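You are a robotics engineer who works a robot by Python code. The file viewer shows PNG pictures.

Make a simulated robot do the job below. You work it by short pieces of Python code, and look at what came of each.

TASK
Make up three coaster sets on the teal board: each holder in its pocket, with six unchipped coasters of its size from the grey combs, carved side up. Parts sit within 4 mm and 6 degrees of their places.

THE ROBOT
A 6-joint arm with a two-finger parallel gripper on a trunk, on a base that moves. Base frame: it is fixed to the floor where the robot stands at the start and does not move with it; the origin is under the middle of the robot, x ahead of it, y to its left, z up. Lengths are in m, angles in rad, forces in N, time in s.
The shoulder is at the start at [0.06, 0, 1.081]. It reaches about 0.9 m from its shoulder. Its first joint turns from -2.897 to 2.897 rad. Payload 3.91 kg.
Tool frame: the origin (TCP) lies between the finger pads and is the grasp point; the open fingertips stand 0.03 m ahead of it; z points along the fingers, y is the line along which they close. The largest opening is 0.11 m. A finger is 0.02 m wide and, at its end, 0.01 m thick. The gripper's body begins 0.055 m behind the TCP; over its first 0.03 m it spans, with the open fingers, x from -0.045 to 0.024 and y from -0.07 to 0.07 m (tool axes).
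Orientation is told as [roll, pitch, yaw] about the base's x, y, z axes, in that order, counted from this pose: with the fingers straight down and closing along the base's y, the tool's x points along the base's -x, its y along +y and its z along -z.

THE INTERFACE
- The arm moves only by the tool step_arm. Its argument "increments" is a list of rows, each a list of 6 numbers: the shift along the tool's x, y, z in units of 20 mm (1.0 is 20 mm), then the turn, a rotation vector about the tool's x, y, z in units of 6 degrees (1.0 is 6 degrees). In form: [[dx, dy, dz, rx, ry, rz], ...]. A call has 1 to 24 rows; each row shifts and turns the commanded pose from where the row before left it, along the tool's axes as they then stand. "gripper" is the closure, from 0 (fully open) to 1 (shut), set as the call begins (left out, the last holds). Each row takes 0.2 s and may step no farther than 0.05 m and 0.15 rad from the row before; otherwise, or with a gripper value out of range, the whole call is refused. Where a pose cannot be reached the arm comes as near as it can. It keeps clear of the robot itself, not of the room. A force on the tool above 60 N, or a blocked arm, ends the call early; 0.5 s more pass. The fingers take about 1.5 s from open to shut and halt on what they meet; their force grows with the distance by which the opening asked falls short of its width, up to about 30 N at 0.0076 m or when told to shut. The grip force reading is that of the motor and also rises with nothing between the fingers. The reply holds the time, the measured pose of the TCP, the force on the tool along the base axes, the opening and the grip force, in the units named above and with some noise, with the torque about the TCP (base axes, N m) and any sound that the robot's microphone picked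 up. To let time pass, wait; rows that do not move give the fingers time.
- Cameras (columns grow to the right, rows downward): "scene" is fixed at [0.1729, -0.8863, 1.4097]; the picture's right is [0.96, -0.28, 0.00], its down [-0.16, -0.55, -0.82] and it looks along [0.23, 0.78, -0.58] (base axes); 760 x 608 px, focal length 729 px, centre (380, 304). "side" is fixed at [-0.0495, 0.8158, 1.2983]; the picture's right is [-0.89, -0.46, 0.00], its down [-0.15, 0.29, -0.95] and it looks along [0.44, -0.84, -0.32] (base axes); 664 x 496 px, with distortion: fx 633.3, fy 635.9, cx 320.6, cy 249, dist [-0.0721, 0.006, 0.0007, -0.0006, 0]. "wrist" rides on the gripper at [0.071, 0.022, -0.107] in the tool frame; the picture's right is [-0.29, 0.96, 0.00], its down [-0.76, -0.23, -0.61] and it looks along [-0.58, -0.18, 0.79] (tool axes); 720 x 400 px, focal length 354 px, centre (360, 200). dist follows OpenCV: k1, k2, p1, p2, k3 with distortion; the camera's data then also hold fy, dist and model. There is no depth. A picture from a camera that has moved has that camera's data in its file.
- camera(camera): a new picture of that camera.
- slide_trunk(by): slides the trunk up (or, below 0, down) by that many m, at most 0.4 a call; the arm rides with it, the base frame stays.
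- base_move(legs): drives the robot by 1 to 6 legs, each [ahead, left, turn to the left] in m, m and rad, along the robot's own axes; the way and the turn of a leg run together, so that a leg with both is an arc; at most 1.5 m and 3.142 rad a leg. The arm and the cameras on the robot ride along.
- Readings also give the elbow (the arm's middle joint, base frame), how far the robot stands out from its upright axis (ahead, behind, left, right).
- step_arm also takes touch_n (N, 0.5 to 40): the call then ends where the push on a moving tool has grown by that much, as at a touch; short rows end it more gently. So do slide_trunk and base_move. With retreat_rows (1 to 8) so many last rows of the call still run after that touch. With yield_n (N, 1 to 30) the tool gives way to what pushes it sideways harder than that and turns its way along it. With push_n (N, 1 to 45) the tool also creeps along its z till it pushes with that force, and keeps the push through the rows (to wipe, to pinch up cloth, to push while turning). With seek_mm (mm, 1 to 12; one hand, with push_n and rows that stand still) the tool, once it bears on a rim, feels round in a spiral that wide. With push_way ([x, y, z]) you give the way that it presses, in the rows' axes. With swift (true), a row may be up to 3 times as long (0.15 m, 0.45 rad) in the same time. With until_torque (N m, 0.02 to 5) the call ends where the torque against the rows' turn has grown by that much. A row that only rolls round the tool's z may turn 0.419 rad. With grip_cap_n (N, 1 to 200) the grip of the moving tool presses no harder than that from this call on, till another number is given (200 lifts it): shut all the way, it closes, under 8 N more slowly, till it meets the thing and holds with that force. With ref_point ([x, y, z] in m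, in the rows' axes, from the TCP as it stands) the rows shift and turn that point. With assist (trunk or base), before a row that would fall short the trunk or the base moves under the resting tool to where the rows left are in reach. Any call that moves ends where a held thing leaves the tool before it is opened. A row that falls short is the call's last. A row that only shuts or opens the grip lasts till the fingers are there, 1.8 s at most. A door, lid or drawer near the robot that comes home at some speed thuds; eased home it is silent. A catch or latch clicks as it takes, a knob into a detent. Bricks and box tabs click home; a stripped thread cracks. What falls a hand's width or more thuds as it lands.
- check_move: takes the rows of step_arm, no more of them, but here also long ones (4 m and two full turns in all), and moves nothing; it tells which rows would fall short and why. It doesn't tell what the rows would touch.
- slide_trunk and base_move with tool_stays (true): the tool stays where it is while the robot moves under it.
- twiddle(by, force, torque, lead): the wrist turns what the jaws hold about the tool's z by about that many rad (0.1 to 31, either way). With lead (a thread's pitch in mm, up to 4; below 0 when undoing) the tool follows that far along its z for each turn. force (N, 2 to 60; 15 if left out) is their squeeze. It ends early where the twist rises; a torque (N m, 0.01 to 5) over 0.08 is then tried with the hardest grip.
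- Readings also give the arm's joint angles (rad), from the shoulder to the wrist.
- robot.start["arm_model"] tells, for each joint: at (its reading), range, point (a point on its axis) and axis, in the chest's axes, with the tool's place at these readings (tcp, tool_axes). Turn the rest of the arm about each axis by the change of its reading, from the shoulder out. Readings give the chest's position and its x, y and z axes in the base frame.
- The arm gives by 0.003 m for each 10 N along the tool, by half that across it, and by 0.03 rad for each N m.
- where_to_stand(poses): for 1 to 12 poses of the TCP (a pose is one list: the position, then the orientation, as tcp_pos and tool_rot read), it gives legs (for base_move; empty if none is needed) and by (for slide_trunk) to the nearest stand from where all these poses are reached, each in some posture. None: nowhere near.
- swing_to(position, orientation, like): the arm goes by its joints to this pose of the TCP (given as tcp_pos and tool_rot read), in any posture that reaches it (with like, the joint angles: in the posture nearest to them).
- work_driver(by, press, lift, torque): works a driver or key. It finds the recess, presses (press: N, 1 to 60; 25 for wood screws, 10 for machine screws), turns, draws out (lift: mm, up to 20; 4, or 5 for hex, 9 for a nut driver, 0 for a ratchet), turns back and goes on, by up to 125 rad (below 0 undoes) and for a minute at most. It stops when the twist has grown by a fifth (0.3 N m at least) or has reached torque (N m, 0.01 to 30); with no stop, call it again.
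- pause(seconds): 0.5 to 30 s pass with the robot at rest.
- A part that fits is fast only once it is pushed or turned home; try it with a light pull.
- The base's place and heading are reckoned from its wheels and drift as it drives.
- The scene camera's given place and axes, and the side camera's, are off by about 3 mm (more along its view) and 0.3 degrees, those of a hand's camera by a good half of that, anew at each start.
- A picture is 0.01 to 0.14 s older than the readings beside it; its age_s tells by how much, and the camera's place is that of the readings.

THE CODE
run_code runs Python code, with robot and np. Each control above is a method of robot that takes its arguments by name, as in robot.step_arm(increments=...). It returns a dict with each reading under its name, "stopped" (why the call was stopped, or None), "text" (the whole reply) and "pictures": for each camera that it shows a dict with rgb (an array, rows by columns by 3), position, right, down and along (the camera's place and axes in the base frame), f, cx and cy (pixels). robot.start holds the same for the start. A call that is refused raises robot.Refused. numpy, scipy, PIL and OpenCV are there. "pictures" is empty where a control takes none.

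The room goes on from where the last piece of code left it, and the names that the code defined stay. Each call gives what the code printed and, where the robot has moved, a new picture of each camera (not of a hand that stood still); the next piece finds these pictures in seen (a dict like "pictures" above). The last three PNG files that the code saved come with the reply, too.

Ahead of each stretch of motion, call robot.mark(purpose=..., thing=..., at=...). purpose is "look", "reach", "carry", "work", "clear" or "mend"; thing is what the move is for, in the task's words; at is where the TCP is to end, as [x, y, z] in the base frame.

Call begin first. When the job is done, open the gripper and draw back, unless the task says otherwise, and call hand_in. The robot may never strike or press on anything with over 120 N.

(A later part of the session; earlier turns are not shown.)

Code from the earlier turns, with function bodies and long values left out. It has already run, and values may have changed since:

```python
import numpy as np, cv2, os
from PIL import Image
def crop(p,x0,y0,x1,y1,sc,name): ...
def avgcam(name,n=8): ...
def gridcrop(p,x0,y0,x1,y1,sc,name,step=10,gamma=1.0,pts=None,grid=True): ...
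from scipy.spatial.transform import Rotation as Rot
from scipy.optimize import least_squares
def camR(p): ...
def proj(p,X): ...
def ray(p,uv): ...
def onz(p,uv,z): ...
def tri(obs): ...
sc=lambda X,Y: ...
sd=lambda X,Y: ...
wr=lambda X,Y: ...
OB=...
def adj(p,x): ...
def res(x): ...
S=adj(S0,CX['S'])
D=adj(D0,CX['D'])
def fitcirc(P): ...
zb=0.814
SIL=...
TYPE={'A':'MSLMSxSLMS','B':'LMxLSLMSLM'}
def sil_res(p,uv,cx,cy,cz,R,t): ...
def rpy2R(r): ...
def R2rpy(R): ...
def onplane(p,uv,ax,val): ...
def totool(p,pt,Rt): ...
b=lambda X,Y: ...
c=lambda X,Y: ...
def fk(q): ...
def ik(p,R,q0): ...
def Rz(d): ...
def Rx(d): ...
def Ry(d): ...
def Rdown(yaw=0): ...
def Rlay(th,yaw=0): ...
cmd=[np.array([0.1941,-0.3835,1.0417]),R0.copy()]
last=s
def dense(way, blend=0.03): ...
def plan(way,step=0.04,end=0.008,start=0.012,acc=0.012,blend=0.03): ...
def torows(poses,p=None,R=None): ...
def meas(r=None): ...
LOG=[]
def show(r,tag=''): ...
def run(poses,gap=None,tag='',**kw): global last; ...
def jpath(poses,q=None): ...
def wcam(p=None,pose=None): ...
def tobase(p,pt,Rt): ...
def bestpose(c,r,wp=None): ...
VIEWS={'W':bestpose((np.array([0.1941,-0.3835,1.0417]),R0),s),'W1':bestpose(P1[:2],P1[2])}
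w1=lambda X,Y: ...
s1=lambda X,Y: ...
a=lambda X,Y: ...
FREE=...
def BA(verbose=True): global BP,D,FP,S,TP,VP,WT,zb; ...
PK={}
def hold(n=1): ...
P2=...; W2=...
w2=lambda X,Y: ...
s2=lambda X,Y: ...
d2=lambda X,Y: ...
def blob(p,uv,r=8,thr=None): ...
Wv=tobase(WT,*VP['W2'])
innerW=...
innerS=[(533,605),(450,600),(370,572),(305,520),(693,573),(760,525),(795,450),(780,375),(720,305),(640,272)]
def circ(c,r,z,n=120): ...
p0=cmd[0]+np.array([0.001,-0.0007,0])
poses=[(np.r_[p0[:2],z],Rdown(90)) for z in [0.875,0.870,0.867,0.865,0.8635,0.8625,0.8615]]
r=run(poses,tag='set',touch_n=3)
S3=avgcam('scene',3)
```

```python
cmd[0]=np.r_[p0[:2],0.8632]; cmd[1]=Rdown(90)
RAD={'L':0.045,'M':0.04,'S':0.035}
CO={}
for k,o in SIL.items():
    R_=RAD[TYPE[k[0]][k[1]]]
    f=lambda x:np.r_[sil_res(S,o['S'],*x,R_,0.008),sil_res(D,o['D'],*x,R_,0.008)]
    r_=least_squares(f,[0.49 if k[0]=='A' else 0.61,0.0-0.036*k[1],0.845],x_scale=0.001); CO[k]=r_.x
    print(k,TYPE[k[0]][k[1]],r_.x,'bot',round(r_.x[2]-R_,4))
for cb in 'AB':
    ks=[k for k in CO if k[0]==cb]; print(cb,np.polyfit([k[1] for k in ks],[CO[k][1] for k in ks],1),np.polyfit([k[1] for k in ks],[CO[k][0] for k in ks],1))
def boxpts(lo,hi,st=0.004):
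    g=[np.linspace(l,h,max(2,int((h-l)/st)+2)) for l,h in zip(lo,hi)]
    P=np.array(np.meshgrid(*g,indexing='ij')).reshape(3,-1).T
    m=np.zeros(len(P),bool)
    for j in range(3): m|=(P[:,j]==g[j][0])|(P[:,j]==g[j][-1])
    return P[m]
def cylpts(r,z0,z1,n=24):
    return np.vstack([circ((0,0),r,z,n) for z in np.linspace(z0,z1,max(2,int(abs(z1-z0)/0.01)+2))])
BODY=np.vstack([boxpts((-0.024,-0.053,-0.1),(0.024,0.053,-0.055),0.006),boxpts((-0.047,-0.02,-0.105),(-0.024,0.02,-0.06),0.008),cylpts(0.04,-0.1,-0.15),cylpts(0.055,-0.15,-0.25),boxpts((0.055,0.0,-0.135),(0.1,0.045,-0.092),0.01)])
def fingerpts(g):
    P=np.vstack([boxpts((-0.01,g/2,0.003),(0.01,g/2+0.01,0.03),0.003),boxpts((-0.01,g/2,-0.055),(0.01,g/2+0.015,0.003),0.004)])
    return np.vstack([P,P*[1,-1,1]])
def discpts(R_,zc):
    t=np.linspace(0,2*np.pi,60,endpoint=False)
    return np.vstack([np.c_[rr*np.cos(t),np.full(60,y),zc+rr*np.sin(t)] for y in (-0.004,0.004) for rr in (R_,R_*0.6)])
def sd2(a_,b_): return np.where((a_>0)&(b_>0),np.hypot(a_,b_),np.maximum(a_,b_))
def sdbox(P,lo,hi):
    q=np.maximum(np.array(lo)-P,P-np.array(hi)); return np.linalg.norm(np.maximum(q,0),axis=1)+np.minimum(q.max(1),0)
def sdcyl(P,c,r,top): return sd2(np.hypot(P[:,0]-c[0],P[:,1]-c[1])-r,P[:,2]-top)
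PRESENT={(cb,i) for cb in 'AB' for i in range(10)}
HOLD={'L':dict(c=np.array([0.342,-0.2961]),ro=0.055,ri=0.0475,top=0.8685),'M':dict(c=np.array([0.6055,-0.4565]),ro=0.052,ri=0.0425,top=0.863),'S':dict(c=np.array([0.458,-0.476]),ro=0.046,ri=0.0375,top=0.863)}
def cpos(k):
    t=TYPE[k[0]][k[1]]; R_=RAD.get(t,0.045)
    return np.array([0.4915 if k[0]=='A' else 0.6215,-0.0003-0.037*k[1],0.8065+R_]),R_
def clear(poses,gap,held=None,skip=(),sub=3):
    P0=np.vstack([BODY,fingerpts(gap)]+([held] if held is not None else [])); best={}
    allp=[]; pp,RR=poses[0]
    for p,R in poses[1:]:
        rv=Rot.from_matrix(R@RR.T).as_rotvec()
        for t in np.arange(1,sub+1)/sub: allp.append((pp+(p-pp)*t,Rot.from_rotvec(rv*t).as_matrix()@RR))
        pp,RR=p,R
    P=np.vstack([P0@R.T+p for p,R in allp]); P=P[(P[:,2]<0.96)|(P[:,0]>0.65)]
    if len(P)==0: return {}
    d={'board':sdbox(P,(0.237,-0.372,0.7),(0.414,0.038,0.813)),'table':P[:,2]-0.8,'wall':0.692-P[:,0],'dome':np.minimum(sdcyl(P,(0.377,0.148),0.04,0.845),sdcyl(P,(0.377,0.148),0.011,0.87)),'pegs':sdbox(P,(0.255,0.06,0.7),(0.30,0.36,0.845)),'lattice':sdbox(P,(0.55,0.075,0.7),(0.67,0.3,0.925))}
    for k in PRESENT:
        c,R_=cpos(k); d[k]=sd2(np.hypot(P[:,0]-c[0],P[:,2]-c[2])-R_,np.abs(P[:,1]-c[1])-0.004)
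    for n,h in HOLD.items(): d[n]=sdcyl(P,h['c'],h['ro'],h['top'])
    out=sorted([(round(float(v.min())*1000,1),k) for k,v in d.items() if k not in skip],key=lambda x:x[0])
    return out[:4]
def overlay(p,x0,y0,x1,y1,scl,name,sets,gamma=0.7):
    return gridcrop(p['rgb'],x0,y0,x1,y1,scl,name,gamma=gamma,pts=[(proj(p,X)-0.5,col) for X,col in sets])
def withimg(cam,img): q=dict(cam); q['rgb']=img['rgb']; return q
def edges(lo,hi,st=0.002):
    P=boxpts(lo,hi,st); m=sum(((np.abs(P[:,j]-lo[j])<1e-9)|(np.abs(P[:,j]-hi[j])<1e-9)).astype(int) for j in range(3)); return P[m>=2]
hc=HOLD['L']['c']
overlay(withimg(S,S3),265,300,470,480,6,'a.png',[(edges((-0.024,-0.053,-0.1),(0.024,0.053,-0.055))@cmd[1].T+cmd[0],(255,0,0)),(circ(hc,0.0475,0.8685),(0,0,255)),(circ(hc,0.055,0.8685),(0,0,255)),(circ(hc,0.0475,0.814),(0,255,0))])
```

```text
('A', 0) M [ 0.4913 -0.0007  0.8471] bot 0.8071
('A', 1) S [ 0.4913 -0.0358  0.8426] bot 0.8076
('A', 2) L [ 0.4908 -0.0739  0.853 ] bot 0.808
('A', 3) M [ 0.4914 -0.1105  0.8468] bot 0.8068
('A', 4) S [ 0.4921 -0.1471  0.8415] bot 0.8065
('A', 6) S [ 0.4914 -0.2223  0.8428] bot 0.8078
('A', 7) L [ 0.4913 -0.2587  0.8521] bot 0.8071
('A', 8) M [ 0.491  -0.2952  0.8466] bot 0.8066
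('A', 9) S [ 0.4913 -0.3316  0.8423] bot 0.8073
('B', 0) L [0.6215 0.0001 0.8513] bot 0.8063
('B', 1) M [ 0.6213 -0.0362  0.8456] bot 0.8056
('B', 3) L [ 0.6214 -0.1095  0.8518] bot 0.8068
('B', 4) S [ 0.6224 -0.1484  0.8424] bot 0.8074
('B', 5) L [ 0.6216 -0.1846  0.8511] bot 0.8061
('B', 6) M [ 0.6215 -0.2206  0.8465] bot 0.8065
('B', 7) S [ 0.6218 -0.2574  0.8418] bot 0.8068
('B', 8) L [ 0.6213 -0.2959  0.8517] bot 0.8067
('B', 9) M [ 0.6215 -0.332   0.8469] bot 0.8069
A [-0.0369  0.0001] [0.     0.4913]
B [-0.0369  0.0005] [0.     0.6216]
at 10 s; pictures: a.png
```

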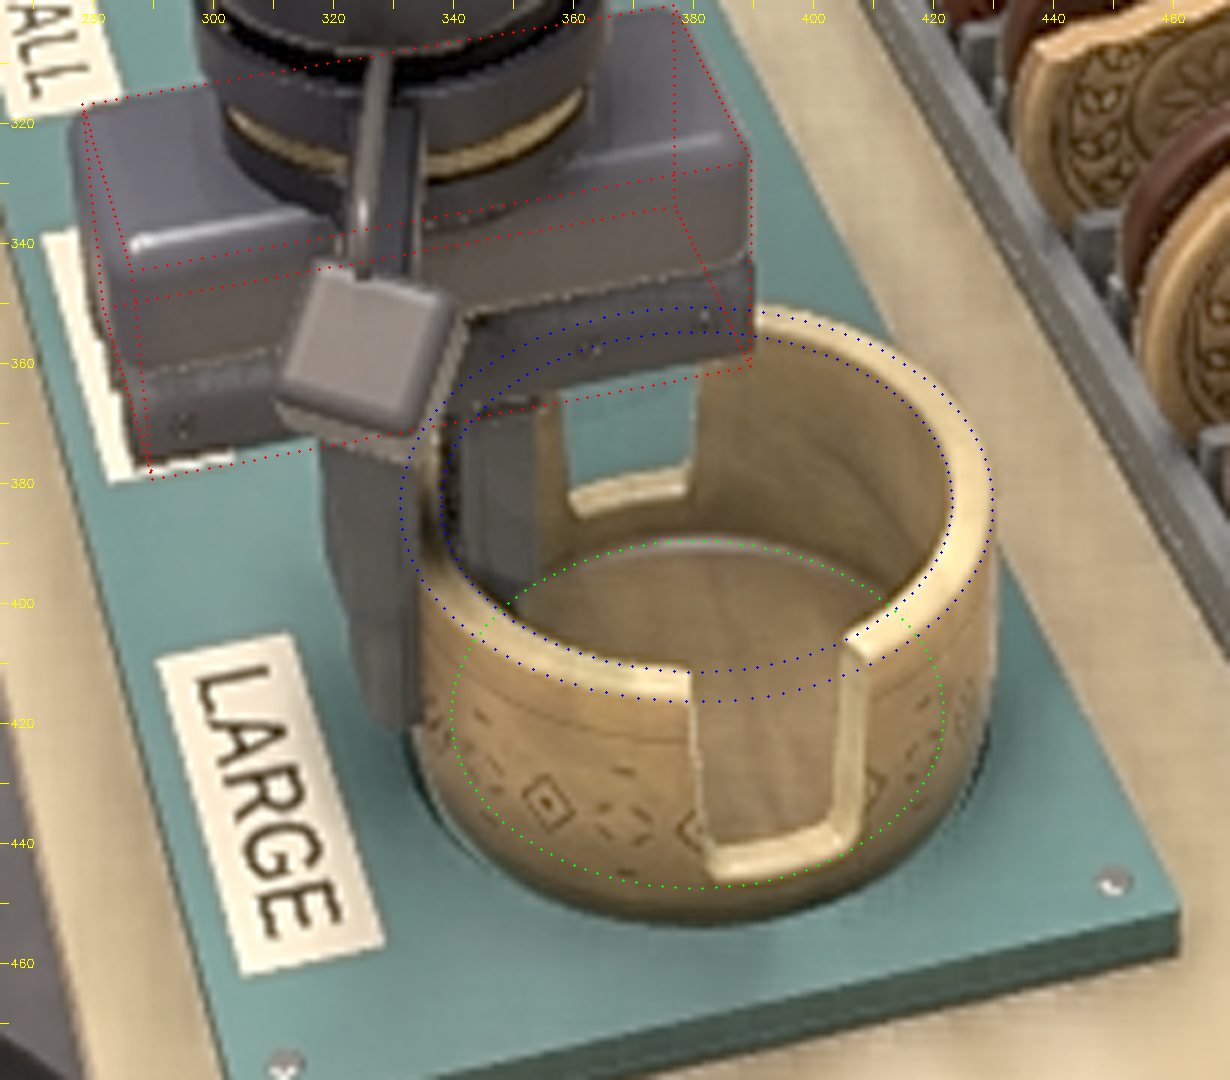

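```python
def run(poses,gap=None,tag='',**kw):
    global last
    nchunk=-(-len(poses)//24); n=-(-len(poses)//nchunk)
    for i in range(0,len(poses),n):
        ch=poses[i:i+n]; args=dict(increments=torows(ch),**kw)
        if gap is not None and i==0: args['gripper']=float(np.clip(1-gap/0.11,0,1))
        r=robot.step_arm(**args); last=r
        if r['stopped']:
            pm=np.array(r['tcp_pos'])-BIAS; best=None; pp,RR=cmd
            for p,R in ch:
                d=p-pp; t=np.clip((pm-pp)@d/(d@d+1e-12),0,1); x=pp+t*d; e=np.linalg.norm(x-pm)
                if best is None or e<best[0]: best=(e,x,Rot.from_rotvec(t*Rot.from_matrix(R@RR.T).as_rotvec()).as_matrix()@RR)
                pp,RR=p,R
            cmd[0],cmd[1]=(best[1],best[2]) if best[0]<0.004 else meas(r)
            break
        cmd[0],cmd[1]=ch[-1][0].copy(),ch[-1][1].copy()
    LOG.append((tag,cmd[0].copy(),cmd[1].copy(),{k:v for k,v in r.items() if k!='pictures'}))
    show(r,tag); return r
def show(r,tag=''):
    p,R=meas(r)
    extra=[l for l in r['text'].split('\n') if not any(l.startswith(k) for k in ['t:','tcp_pos','tool_rot','wrist_force','ft_torque','finger_gap','gripper_force','joint','elbow','trunk travel','robot x','stands out','chest','stopped in'])]
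    print(tag,'t',r['t'],'tcp',p,'err',((p-cmd[0])*1000).round(1),'deg',np.degrees(Rot.from_matrix(R@cmd[1].T).as_rotvec()).round(1),'F',r['wrist_force'],'gap',r['finger_gap'],'gf',r['gripper_force'],'trunk',r['chest position'][2],'STOP '+str(r['stopped'])[:70] if r['stopped'] else '',extra or '')
BIAS=np.zeros(3)
def cpos(k):
    t=TYPE[k[0]][k[1]]; R_=RAD.get(t,0.045)
    return np.array([0.4913 if k[0]=='A' else 0.6215,0.0004-0.03695*k[1],0.8068+R_]),R_
OVL=0.014
def grasp_pose(k):
    c,R_=cpos(k); return c+np.array([0,0,R_-OVL+0.0296])
fl=lambda v:[round(float(x),4) for x in v]
k=('A',7); g=grasp_pose(k)
poses=plan([(cmd[0]+[0,0,0.075],Rdown(90)),(g+[0,0,0.05],Rdown(0)),(g+[0,0,0.026],Rdown(0))],blend=0.03)
print(len(poses),clear([tuple(cmd)]+poses,0.021,skip=('L',)),clear(poses[3:],0.021))
robot.mark(purpose='clear',thing='large holder',at=fl(cmd[0]+[0,0,0.06]))
r=run(hold(1),gap=0.021,tag='open')
robot.mark(purpose='reach',thing='large coaster',at=fl(g))
r=run(poses,tag='pre A7')
W4=avgcam('wrist',4); S4=avgcam('scene',4); D4=avgcam('side',4); P4=(cmd[0].copy(),cmd[1].copy(),dict(last))
Wv=withimg(tobase(WT,*bestpose(cmd,last)),W4)
def disc_edges(k):
    c,R_=cpos(k); t=np.linspace(0,2*np.pi,120); return np.vstack([np.c_[c[0]+R_*np.cos(t),np.full(120,c[1]+y),c[2]+R_*np.sin(t)] for y in (-0.004,0.004)])
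overlay(Wv,140,0,620,320,3,'a.png',[(disc_edges(('A',7)),(0,0,255)),(disc_edges(('A',8)),(0,255,0))])
hc=HOLD['L']['c']
overlay(withimg(S,S4),320,260,560,470,5,'b.png',[(circ(hc,0.0475,0.8685),(0,0,255)),(circ(hc,0.055,0.8685),(0,0,255)),(fingerpts(0.021)[::3]@cmd[1].T+cmd[0],(255,0,0))])
```

```text
17 [(13.3, ('A', 7)), (24.1, 'board'), (24.9, ('A', 8)), (34.0, ('A', 6))] [(13.3, ('A', 7)), (24.9, ('A', 8)), (34.0, ('A', 6)), (42.7, 'L')]
open t 10.9 tcp [ 0.2926 -0.2965  0.8647] err [0.9 0.3 1.5] deg [0.1 0.  0.1] F [1.0, 0.5, 0.1] gap 0.0208 gf 0.0 trunk 1.0809  ['mean force: [-0.35, 0.05, 0.34]']
pre A7 t 14.8 tcp [ 0.4924 -0.2586  0.9372] err [ 1.1 -0.4 -1.2] deg [-0.1 -0.1  0.2] F [-1.1, 0.0, -0.3] gap 0.0208 gf 0.1 trunk 1.08
at 15 s; pictures: scene, wrist, side, a.png, b.png
```

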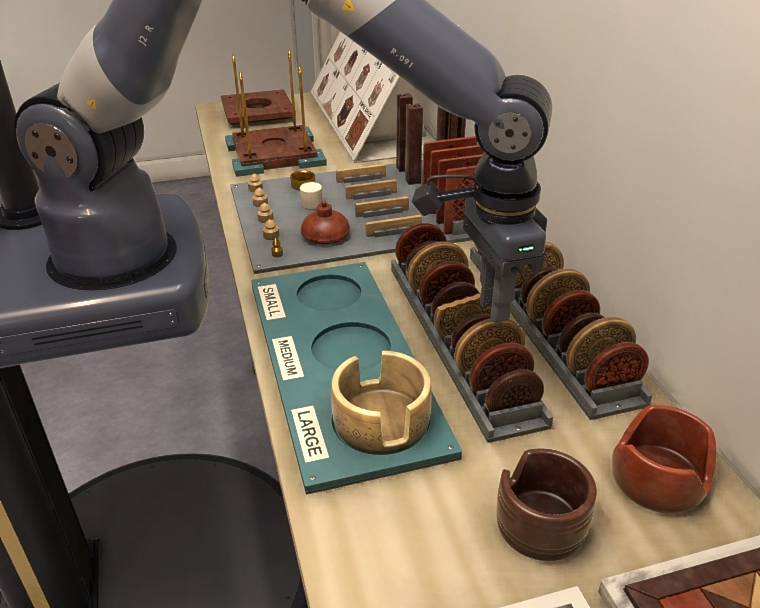

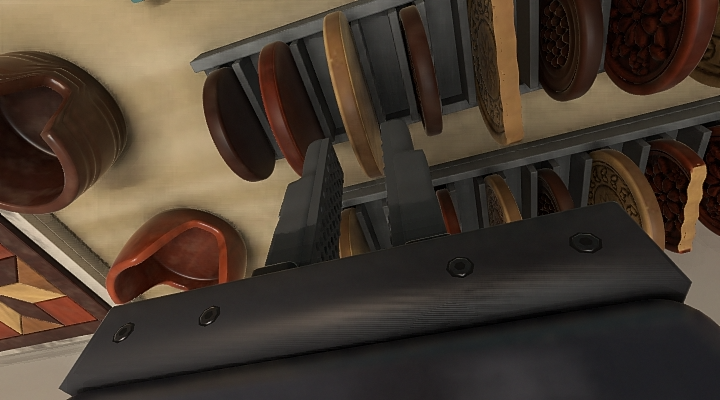

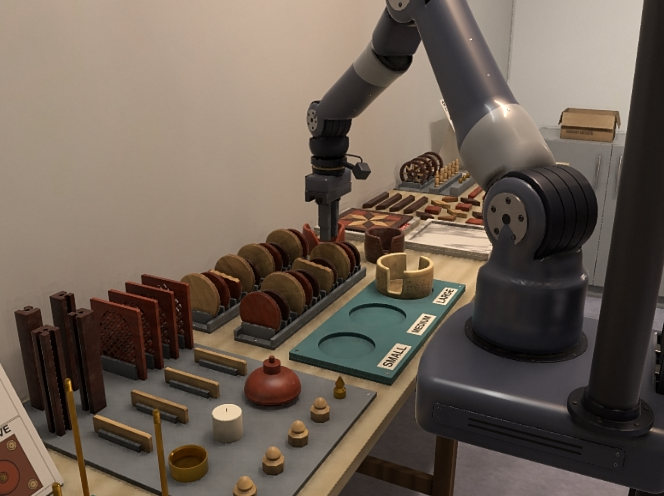

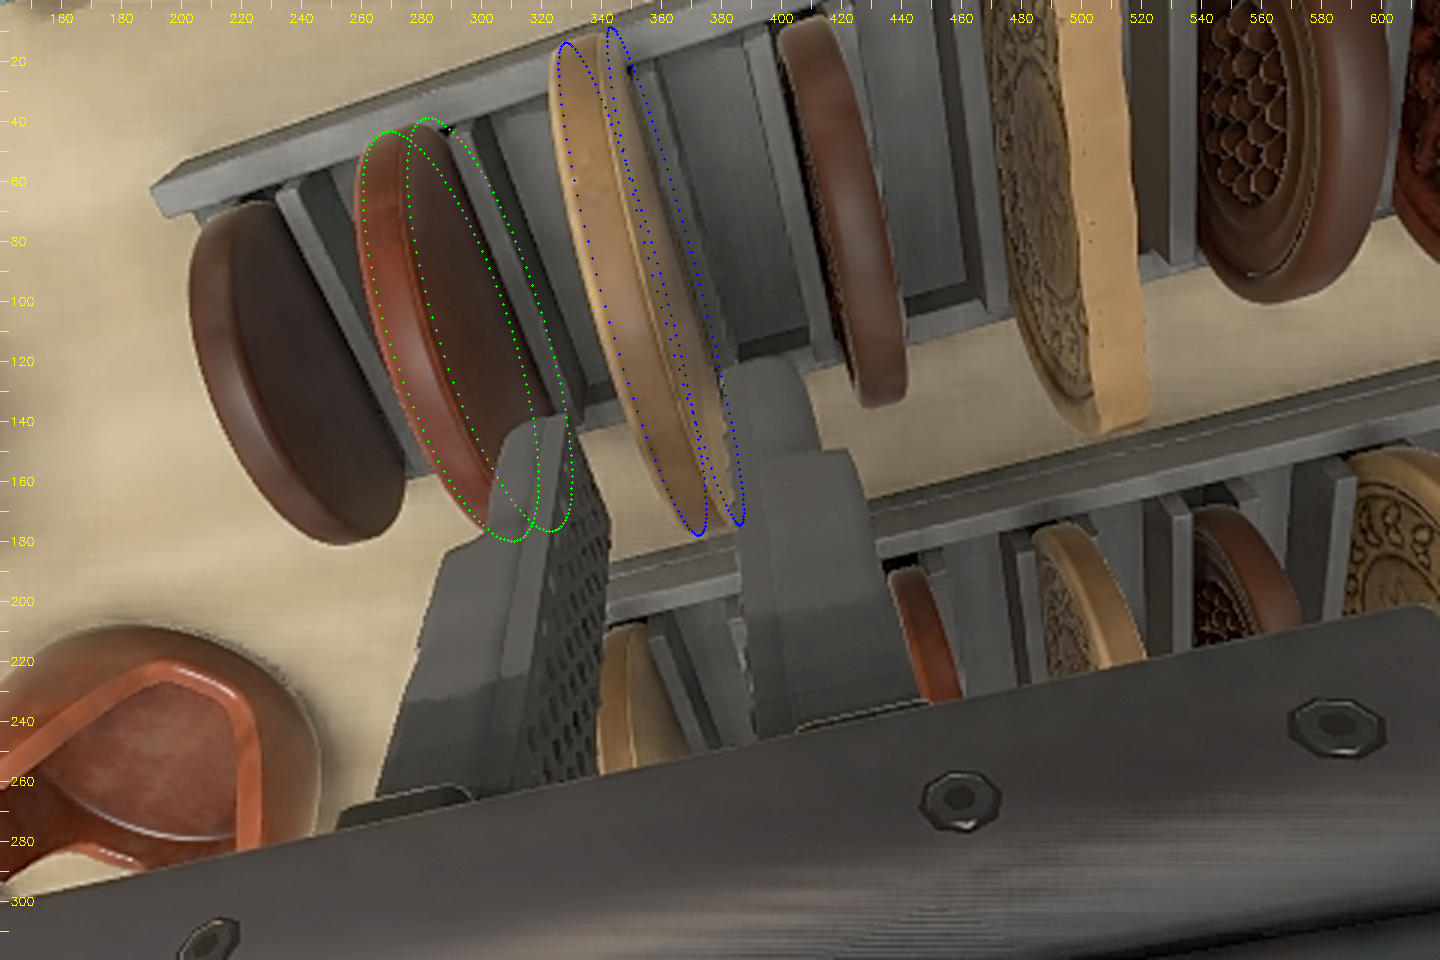

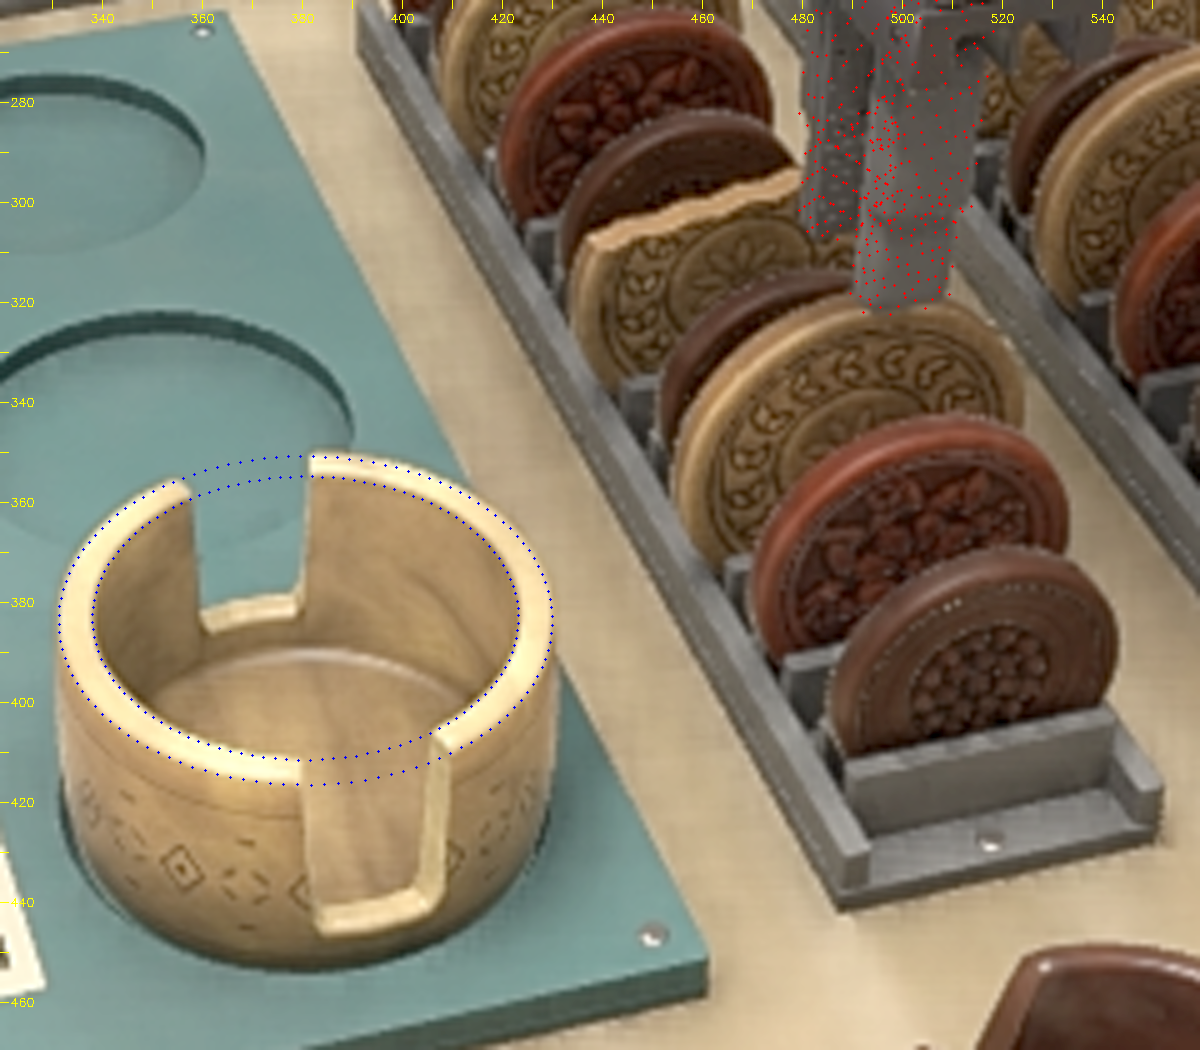

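```python
s4=lambda X,Y:np.array([320+X/5,260+Y/5])
print('notch top',onplane(S,[s4(192,497),s4(310,475)],1,-0.2961+0.0453),'bot',onplane(S,[s4(207,635),s4(297,615)],1,-0.2961+0.046))
def lay_pose(n,th,zlead,dy=0.0,dx=0.0,yaw=0):
    # TCP pose that has the coaster's lowest (leading, lower) edge at height zlead, one radius beyond the holder's centre
    R_=RAD[n]; R=Rlay(th,yaw); lead=np.array([0,0.004,0.0296-OVL+2*R_])
    tgt=np.r_[HOLD[n]['c'],zlead]+Rz(yaw)@np.array([dx,-R_+dy,0])
    return tgt-R@lead,R
def heldpts(n): return discpts(RAD[n],0.0296-OVL+RAD[n])
print(Rlay(20)@[0,-1,0],Rlay(20)@[0,0,1])
g=grasp_pose(k)+[0,-0.0007,0]
r=run(plan([(g,Rdown(0))],step=0.02,end=0.005,start=0.008),tag='down')
r=run(hold(1),gap=0.0,tag='grip')
WG=avgcam('wrist',3)
PRESENT.discard(k)
pre=lay_pose('L',21,0.878,dy=0.001)
poses=plan([(g+[0,0,0.105],Rdown(0),0.04),(pre[0]+[0.0,0,0.035],pre[1],0.04),pre])
print(len(poses),clear([tuple(cmd)]+poses,0.008,heldpts('L'),skip=('table',)),np.abs(np.diff(jpath(poses),axis=0)).max(0))
if 0.004<r['finger_gap']<0.011 and clear([tuple(cmd)]+poses,0.008,heldpts('L'),skip=('table',))[0][0]>6:
    robot.mark(purpose='carry',thing='large coaster',at=fl(lay_pose('L',21,0.814)[0]))
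    r=run(poses,tag='over L')
    W5=avgcam('wrist',4); S5=avgcam('scene',4); D5=avgcam('side',4); P5=(cmd[0].copy(),cmd[1].copy(),dict(last))
    Wv=withimg(tobase(WT,*bestpose(cmd,last)),W5); H=heldpts('L')[np.r_[0:60,120:180]]@cmd[1].T+cmd[0]
    overlay(Wv,200,0,680,320,3,'a.png',[(H,(0,255,0)),(circ(hc,0.0475,0.8685),(0,0,255))])
    overlay(withimg(S,S5),300,270,460,460,6,'b.png',[(H,(0,255,0))])
```

```text
notch top [[ 0.3278 -0.2508  0.8689]
 [ 0.3563 -0.2508  0.8689]] bot [[ 0.3308 -0.2501  0.8249]
 [ 0.3532 -0.2501  0.8257]]
[ 0.     -0.342   0.9397] [ 0.     -0.9397 -0.342 ]
down t 15.6 tcp [ 0.4923 -0.2584  0.9119] err [ 1.   0.5 -0.5] deg [ 0.  -0.1  0.2] F [0.4, 0.1, 0.2] gap 0.0208 gf 0.1 trunk 1.08  
grip t 16.6 tcp [ 0.4927 -0.2587  0.9114] err [ 1.4  0.2 -1. ] deg [0.  0.  0.2] F [0.4, -0.6, 0.8] gap 0.0078 gf 29.9 trunk 1.08  ['mean force: [-0.06, 0.03, 0.09]']
15 [(9.5, 'L'), (18.2, ('A', 8)), (21.8, ('A', 6)), (43.3, 'board')] [0.0415 0.1038 0.     0.1118 0.2352 0.1156 0.2552 0.    ]
over L t 20.0 tcp [ 0.3431 -0.2434  0.9188] err [ 1.1 -0.5 -0.8] deg [0.1 0.2 0.2] F [0.7, 0.3, 0.3] gap 0.0078 gf 30.0 trunk 1.08
at 20 s; pictures: scene, wrist, side, a.png, b.png
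```

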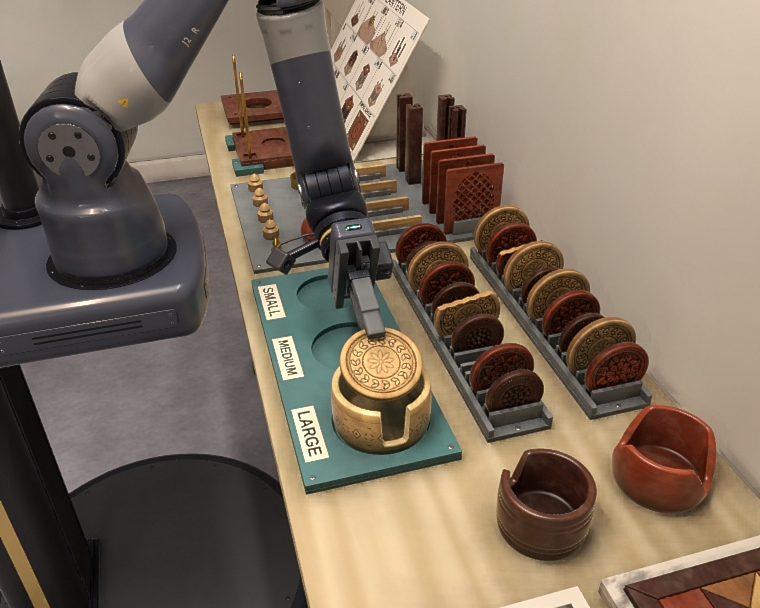

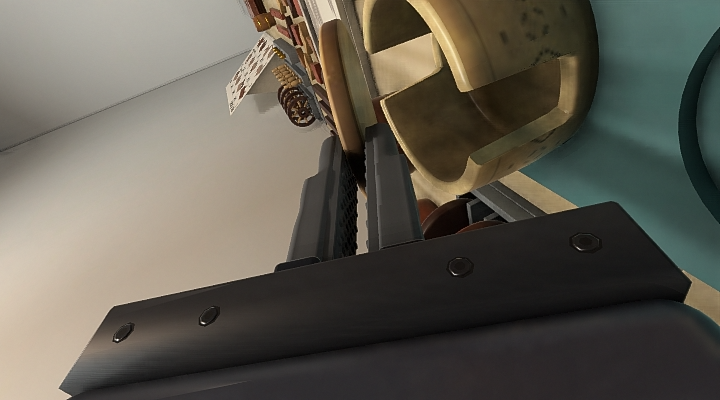

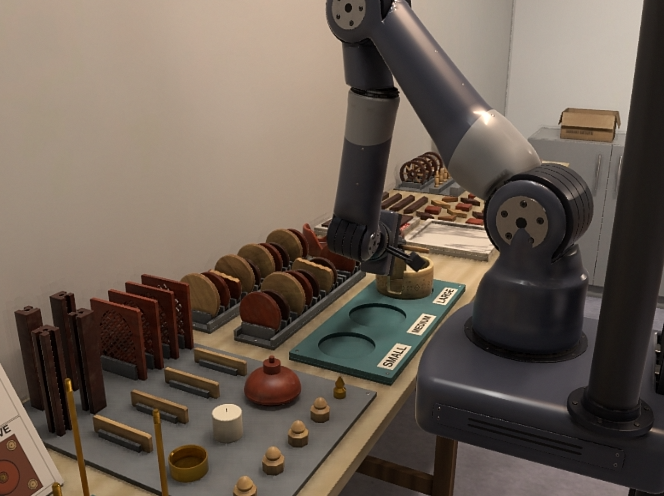

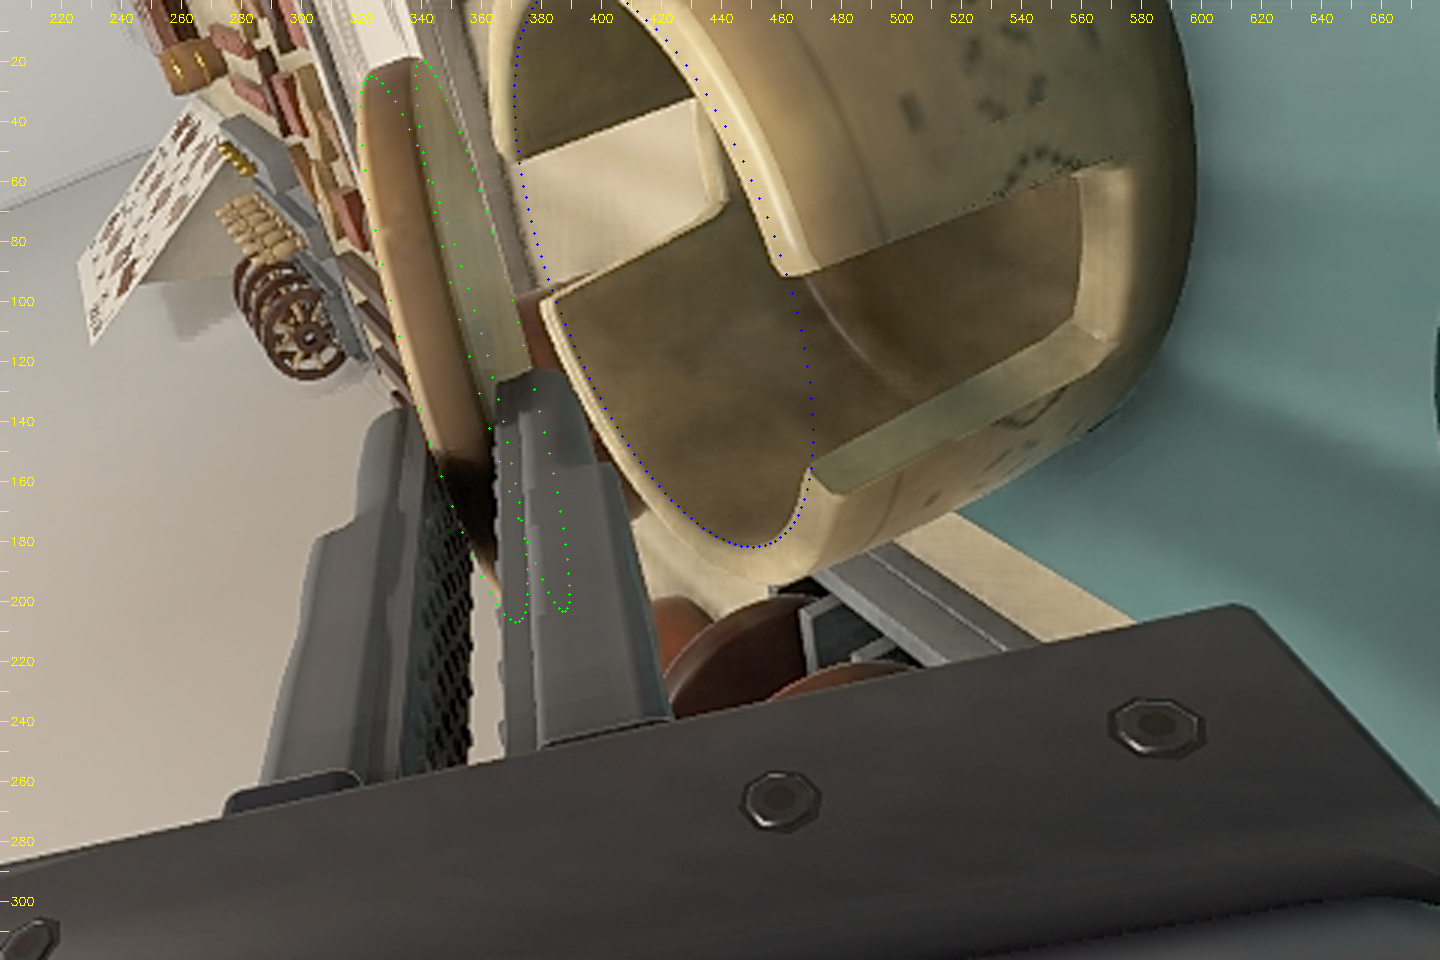

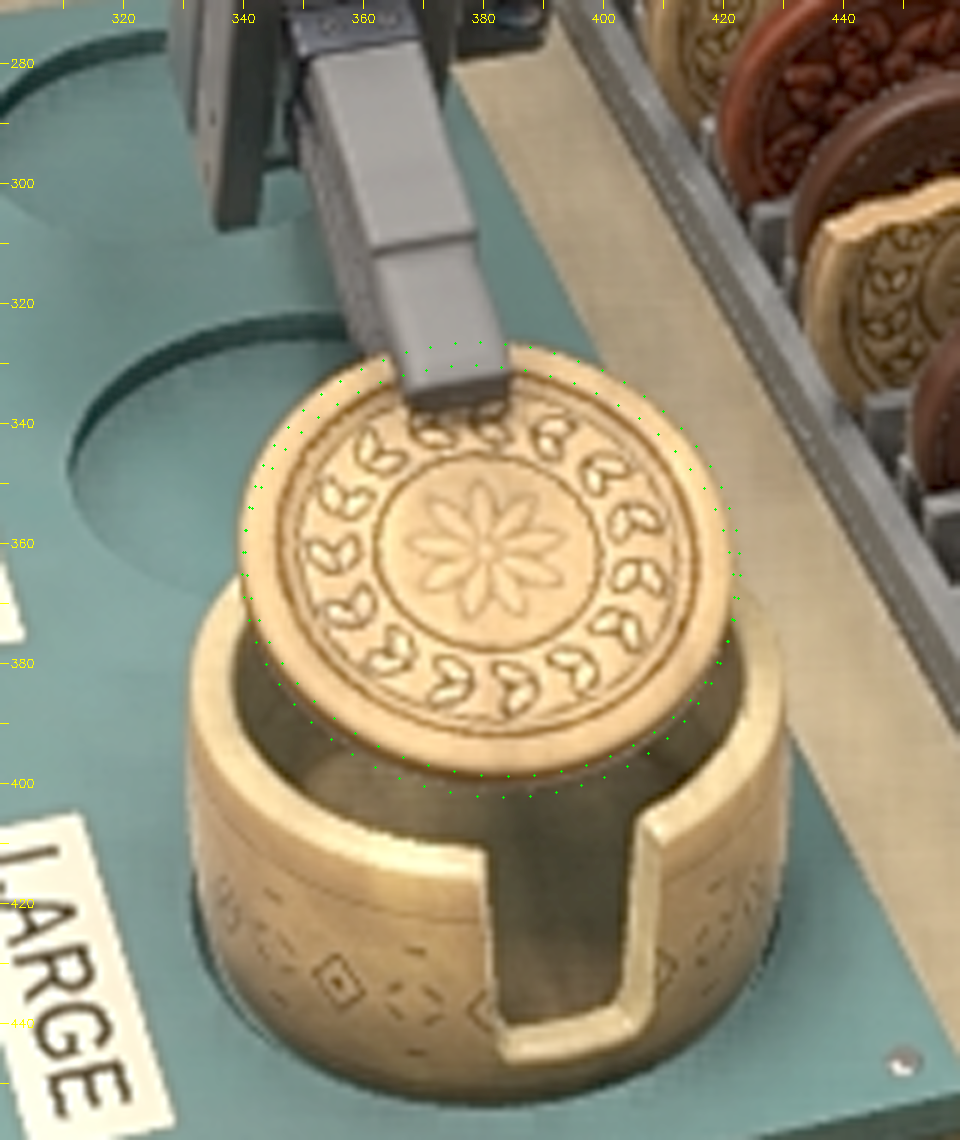

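```python
s5=lambda X,Y:np.array([300+X/6,270+Y/6])
St=totool(S,*cmd)
print('finger in tool',onplane(St,[s5(372,252),s5(473,235)],1,-0.004-0.0135),'coaster centre',onplane(St,s5(486,550),1,-0.004))
def line(p1,R1,steps):
    p0_,R0_=cmd; L=np.linalg.norm(p1-p0_); rv=Rot.from_matrix(R1@R0_.T).as_rotvec()
    return [(p0_+(p1-p0_)*t,Rot.from_rotvec(rv*t).as_matrix()@R0_) for t in steps]
poses=[lay_pose('L',21,z,dy=0.002,dx=0.0003) for z in [0.872,0.862,0.85,0.838,0.828,0.821,0.818,0.816,0.8145,0.813,0.8115,0.810]]
print(clear([tuple(cmd)]+poses,0.008,skip=('L','table')))
r=run(poses,tag='lower',touch_n=2.5)
def zlead_now(n): return (cmd[0]+cmd[1]@np.array([0,0.004,0.0296-OVL+2*RAD[n]]))
print(zlead_now('L'))
W6=avgcam('wrist',3); S6=avgcam('scene',3)
gridcrop(W6,200,0,680,320,3,'a.png',gamma=0.7); gridcrop(S6,300,290,460,470,6,'b.png',gamma=0.7)
```

```text
finger in tool [[ 0.0086 -0.0175  0.0014]
 [-0.0108 -0.0175  0.0015]] coaster centre [[ 0.0012 -0.004   0.0598]]
[(8.8, 'board'), (57.1, ('A', 5)), (61.2, ('A', 2)), (66.7, ('A', 3))]
lower t 24.1 tcp [ 0.3431 -0.2428  0.8549] err [ 0.8 -0.9 -0. ] deg [-0.   0.2 -0.1] F [-0.5, 0.6, 0.4] gap 0.0078 gf 29.8 trunk 1.0799 STOP stopped in row 12: the force on the tool changed by as much as was ask 
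[ 0.3423 -0.3391  0.8133]
at 24 s; pictures: scene, wrist, side, a.png, b.png
```

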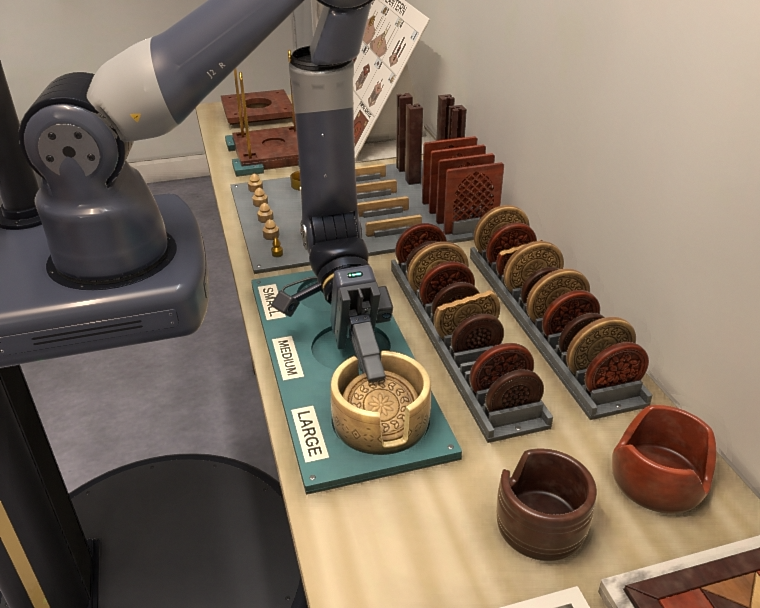

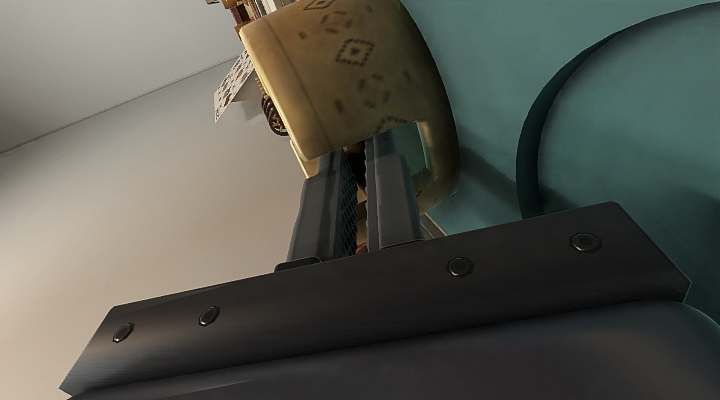

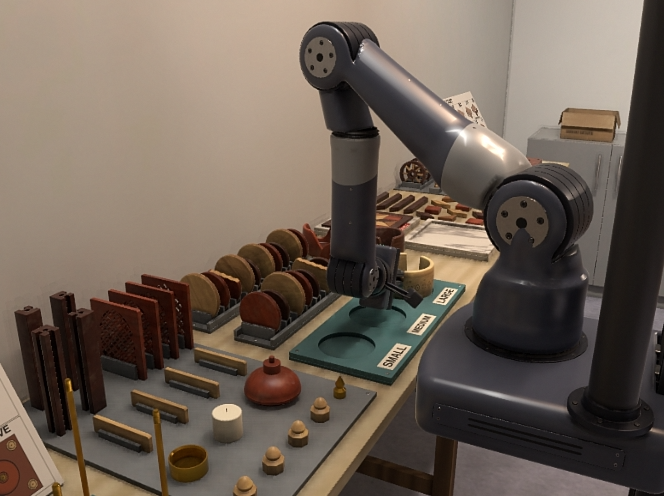

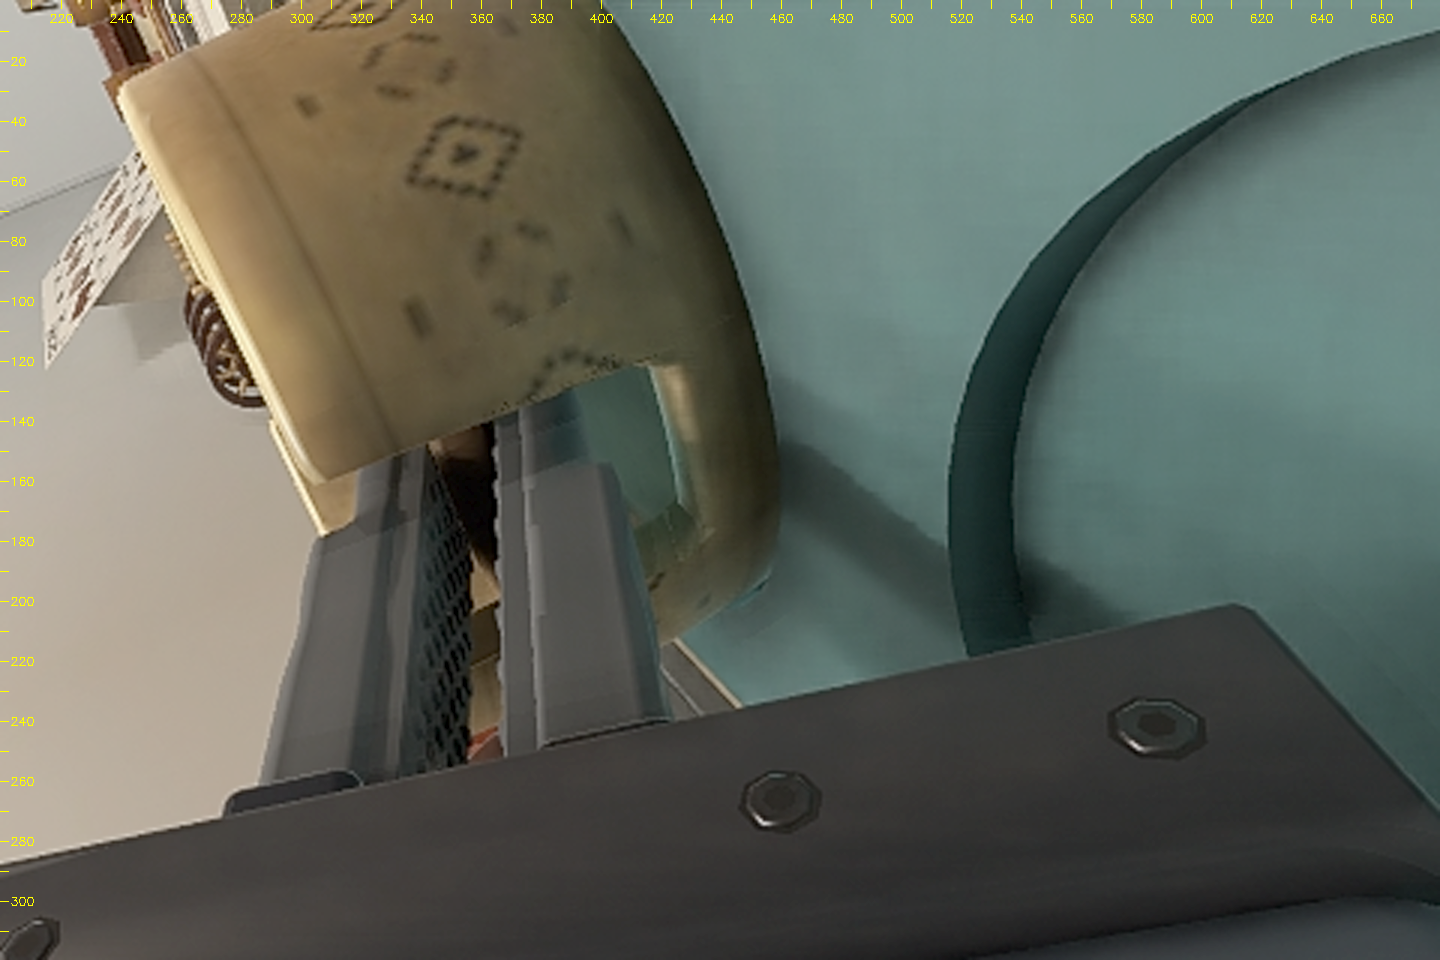

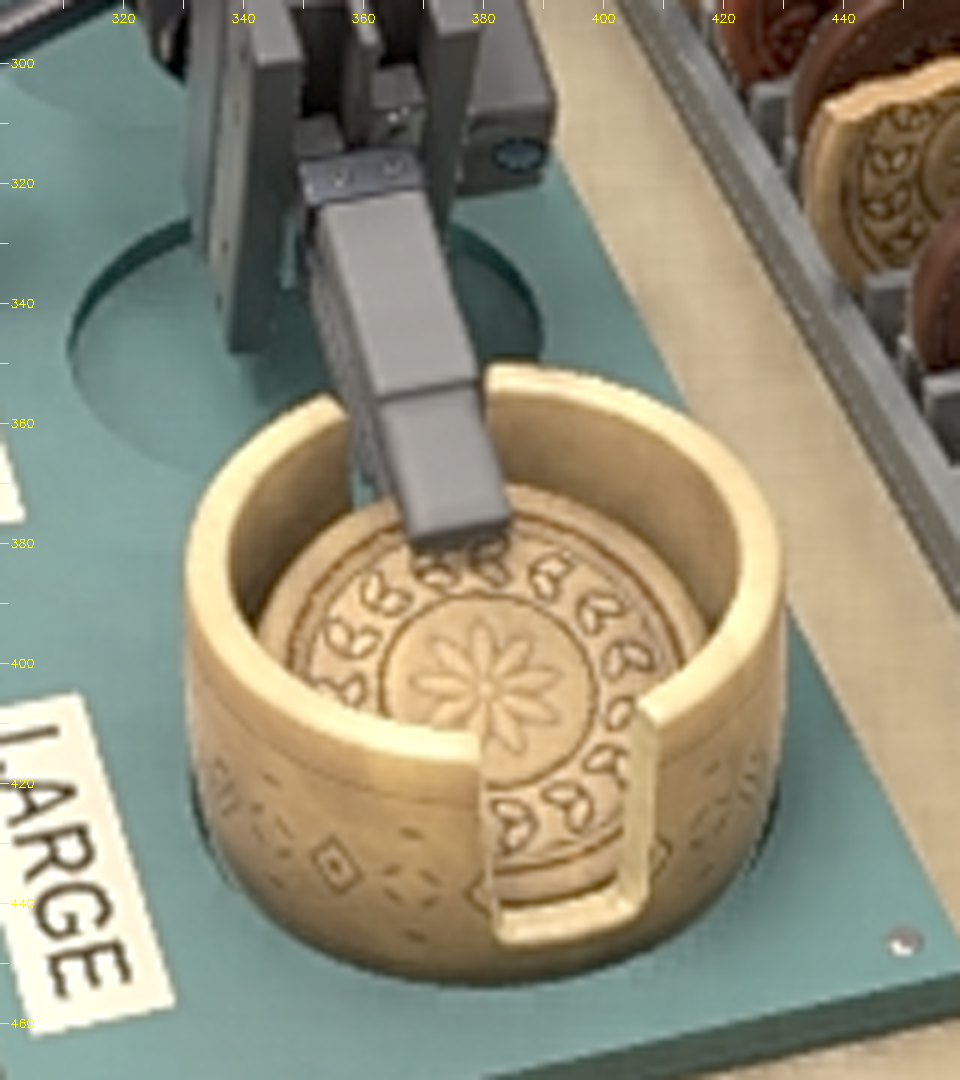

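```python
robot.mark(purpose='clear',thing='large coaster',at=fl(cmd[0]+[0,0.03,0.0]))
r=run(hold(1),gap=0.014,tag='open')
S7=avgcam('scene',2)
poses=line(cmd[0]+[0,0.030,0.0],cmd[1],[0.15,0.35,0.55,0.78,1.0])
r=run(poses,tag='back')
S8=avgcam('scene',3); W8=avgcam('wrist',3)
A_=gridcrop(S7,320,330,440,465,6,'a.png',gamma=0.7); B_=gridcrop(S8,320,330,440,465,6,'a.png',gamma=0.7)
Image.fromarray(np.hstack([A_,B_])).save('a.png')
```

```text
open t 24.7 tcp [ 0.3428 -0.2423  0.8544] err [ 0.5 -0.4 -0.5] deg [-0.   0.2 -0.1] F [0.3, 0.0, -0.2] gap 0.0139 gf 0.4 trunk 1.0799  ['mean force: [-0.12, 0.1, 0.13]']
back t 26.2 tcp [ 0.3416 -0.2119  0.8557] err [-0.7  0.   0.8] deg [-0.   0.2 -0.1] F [0.4, 0.9, 0.3] gap 0.0139 gf 0.1 trunk 1.08
at 26 s; pictures: scene, wrist, side, a.png
```

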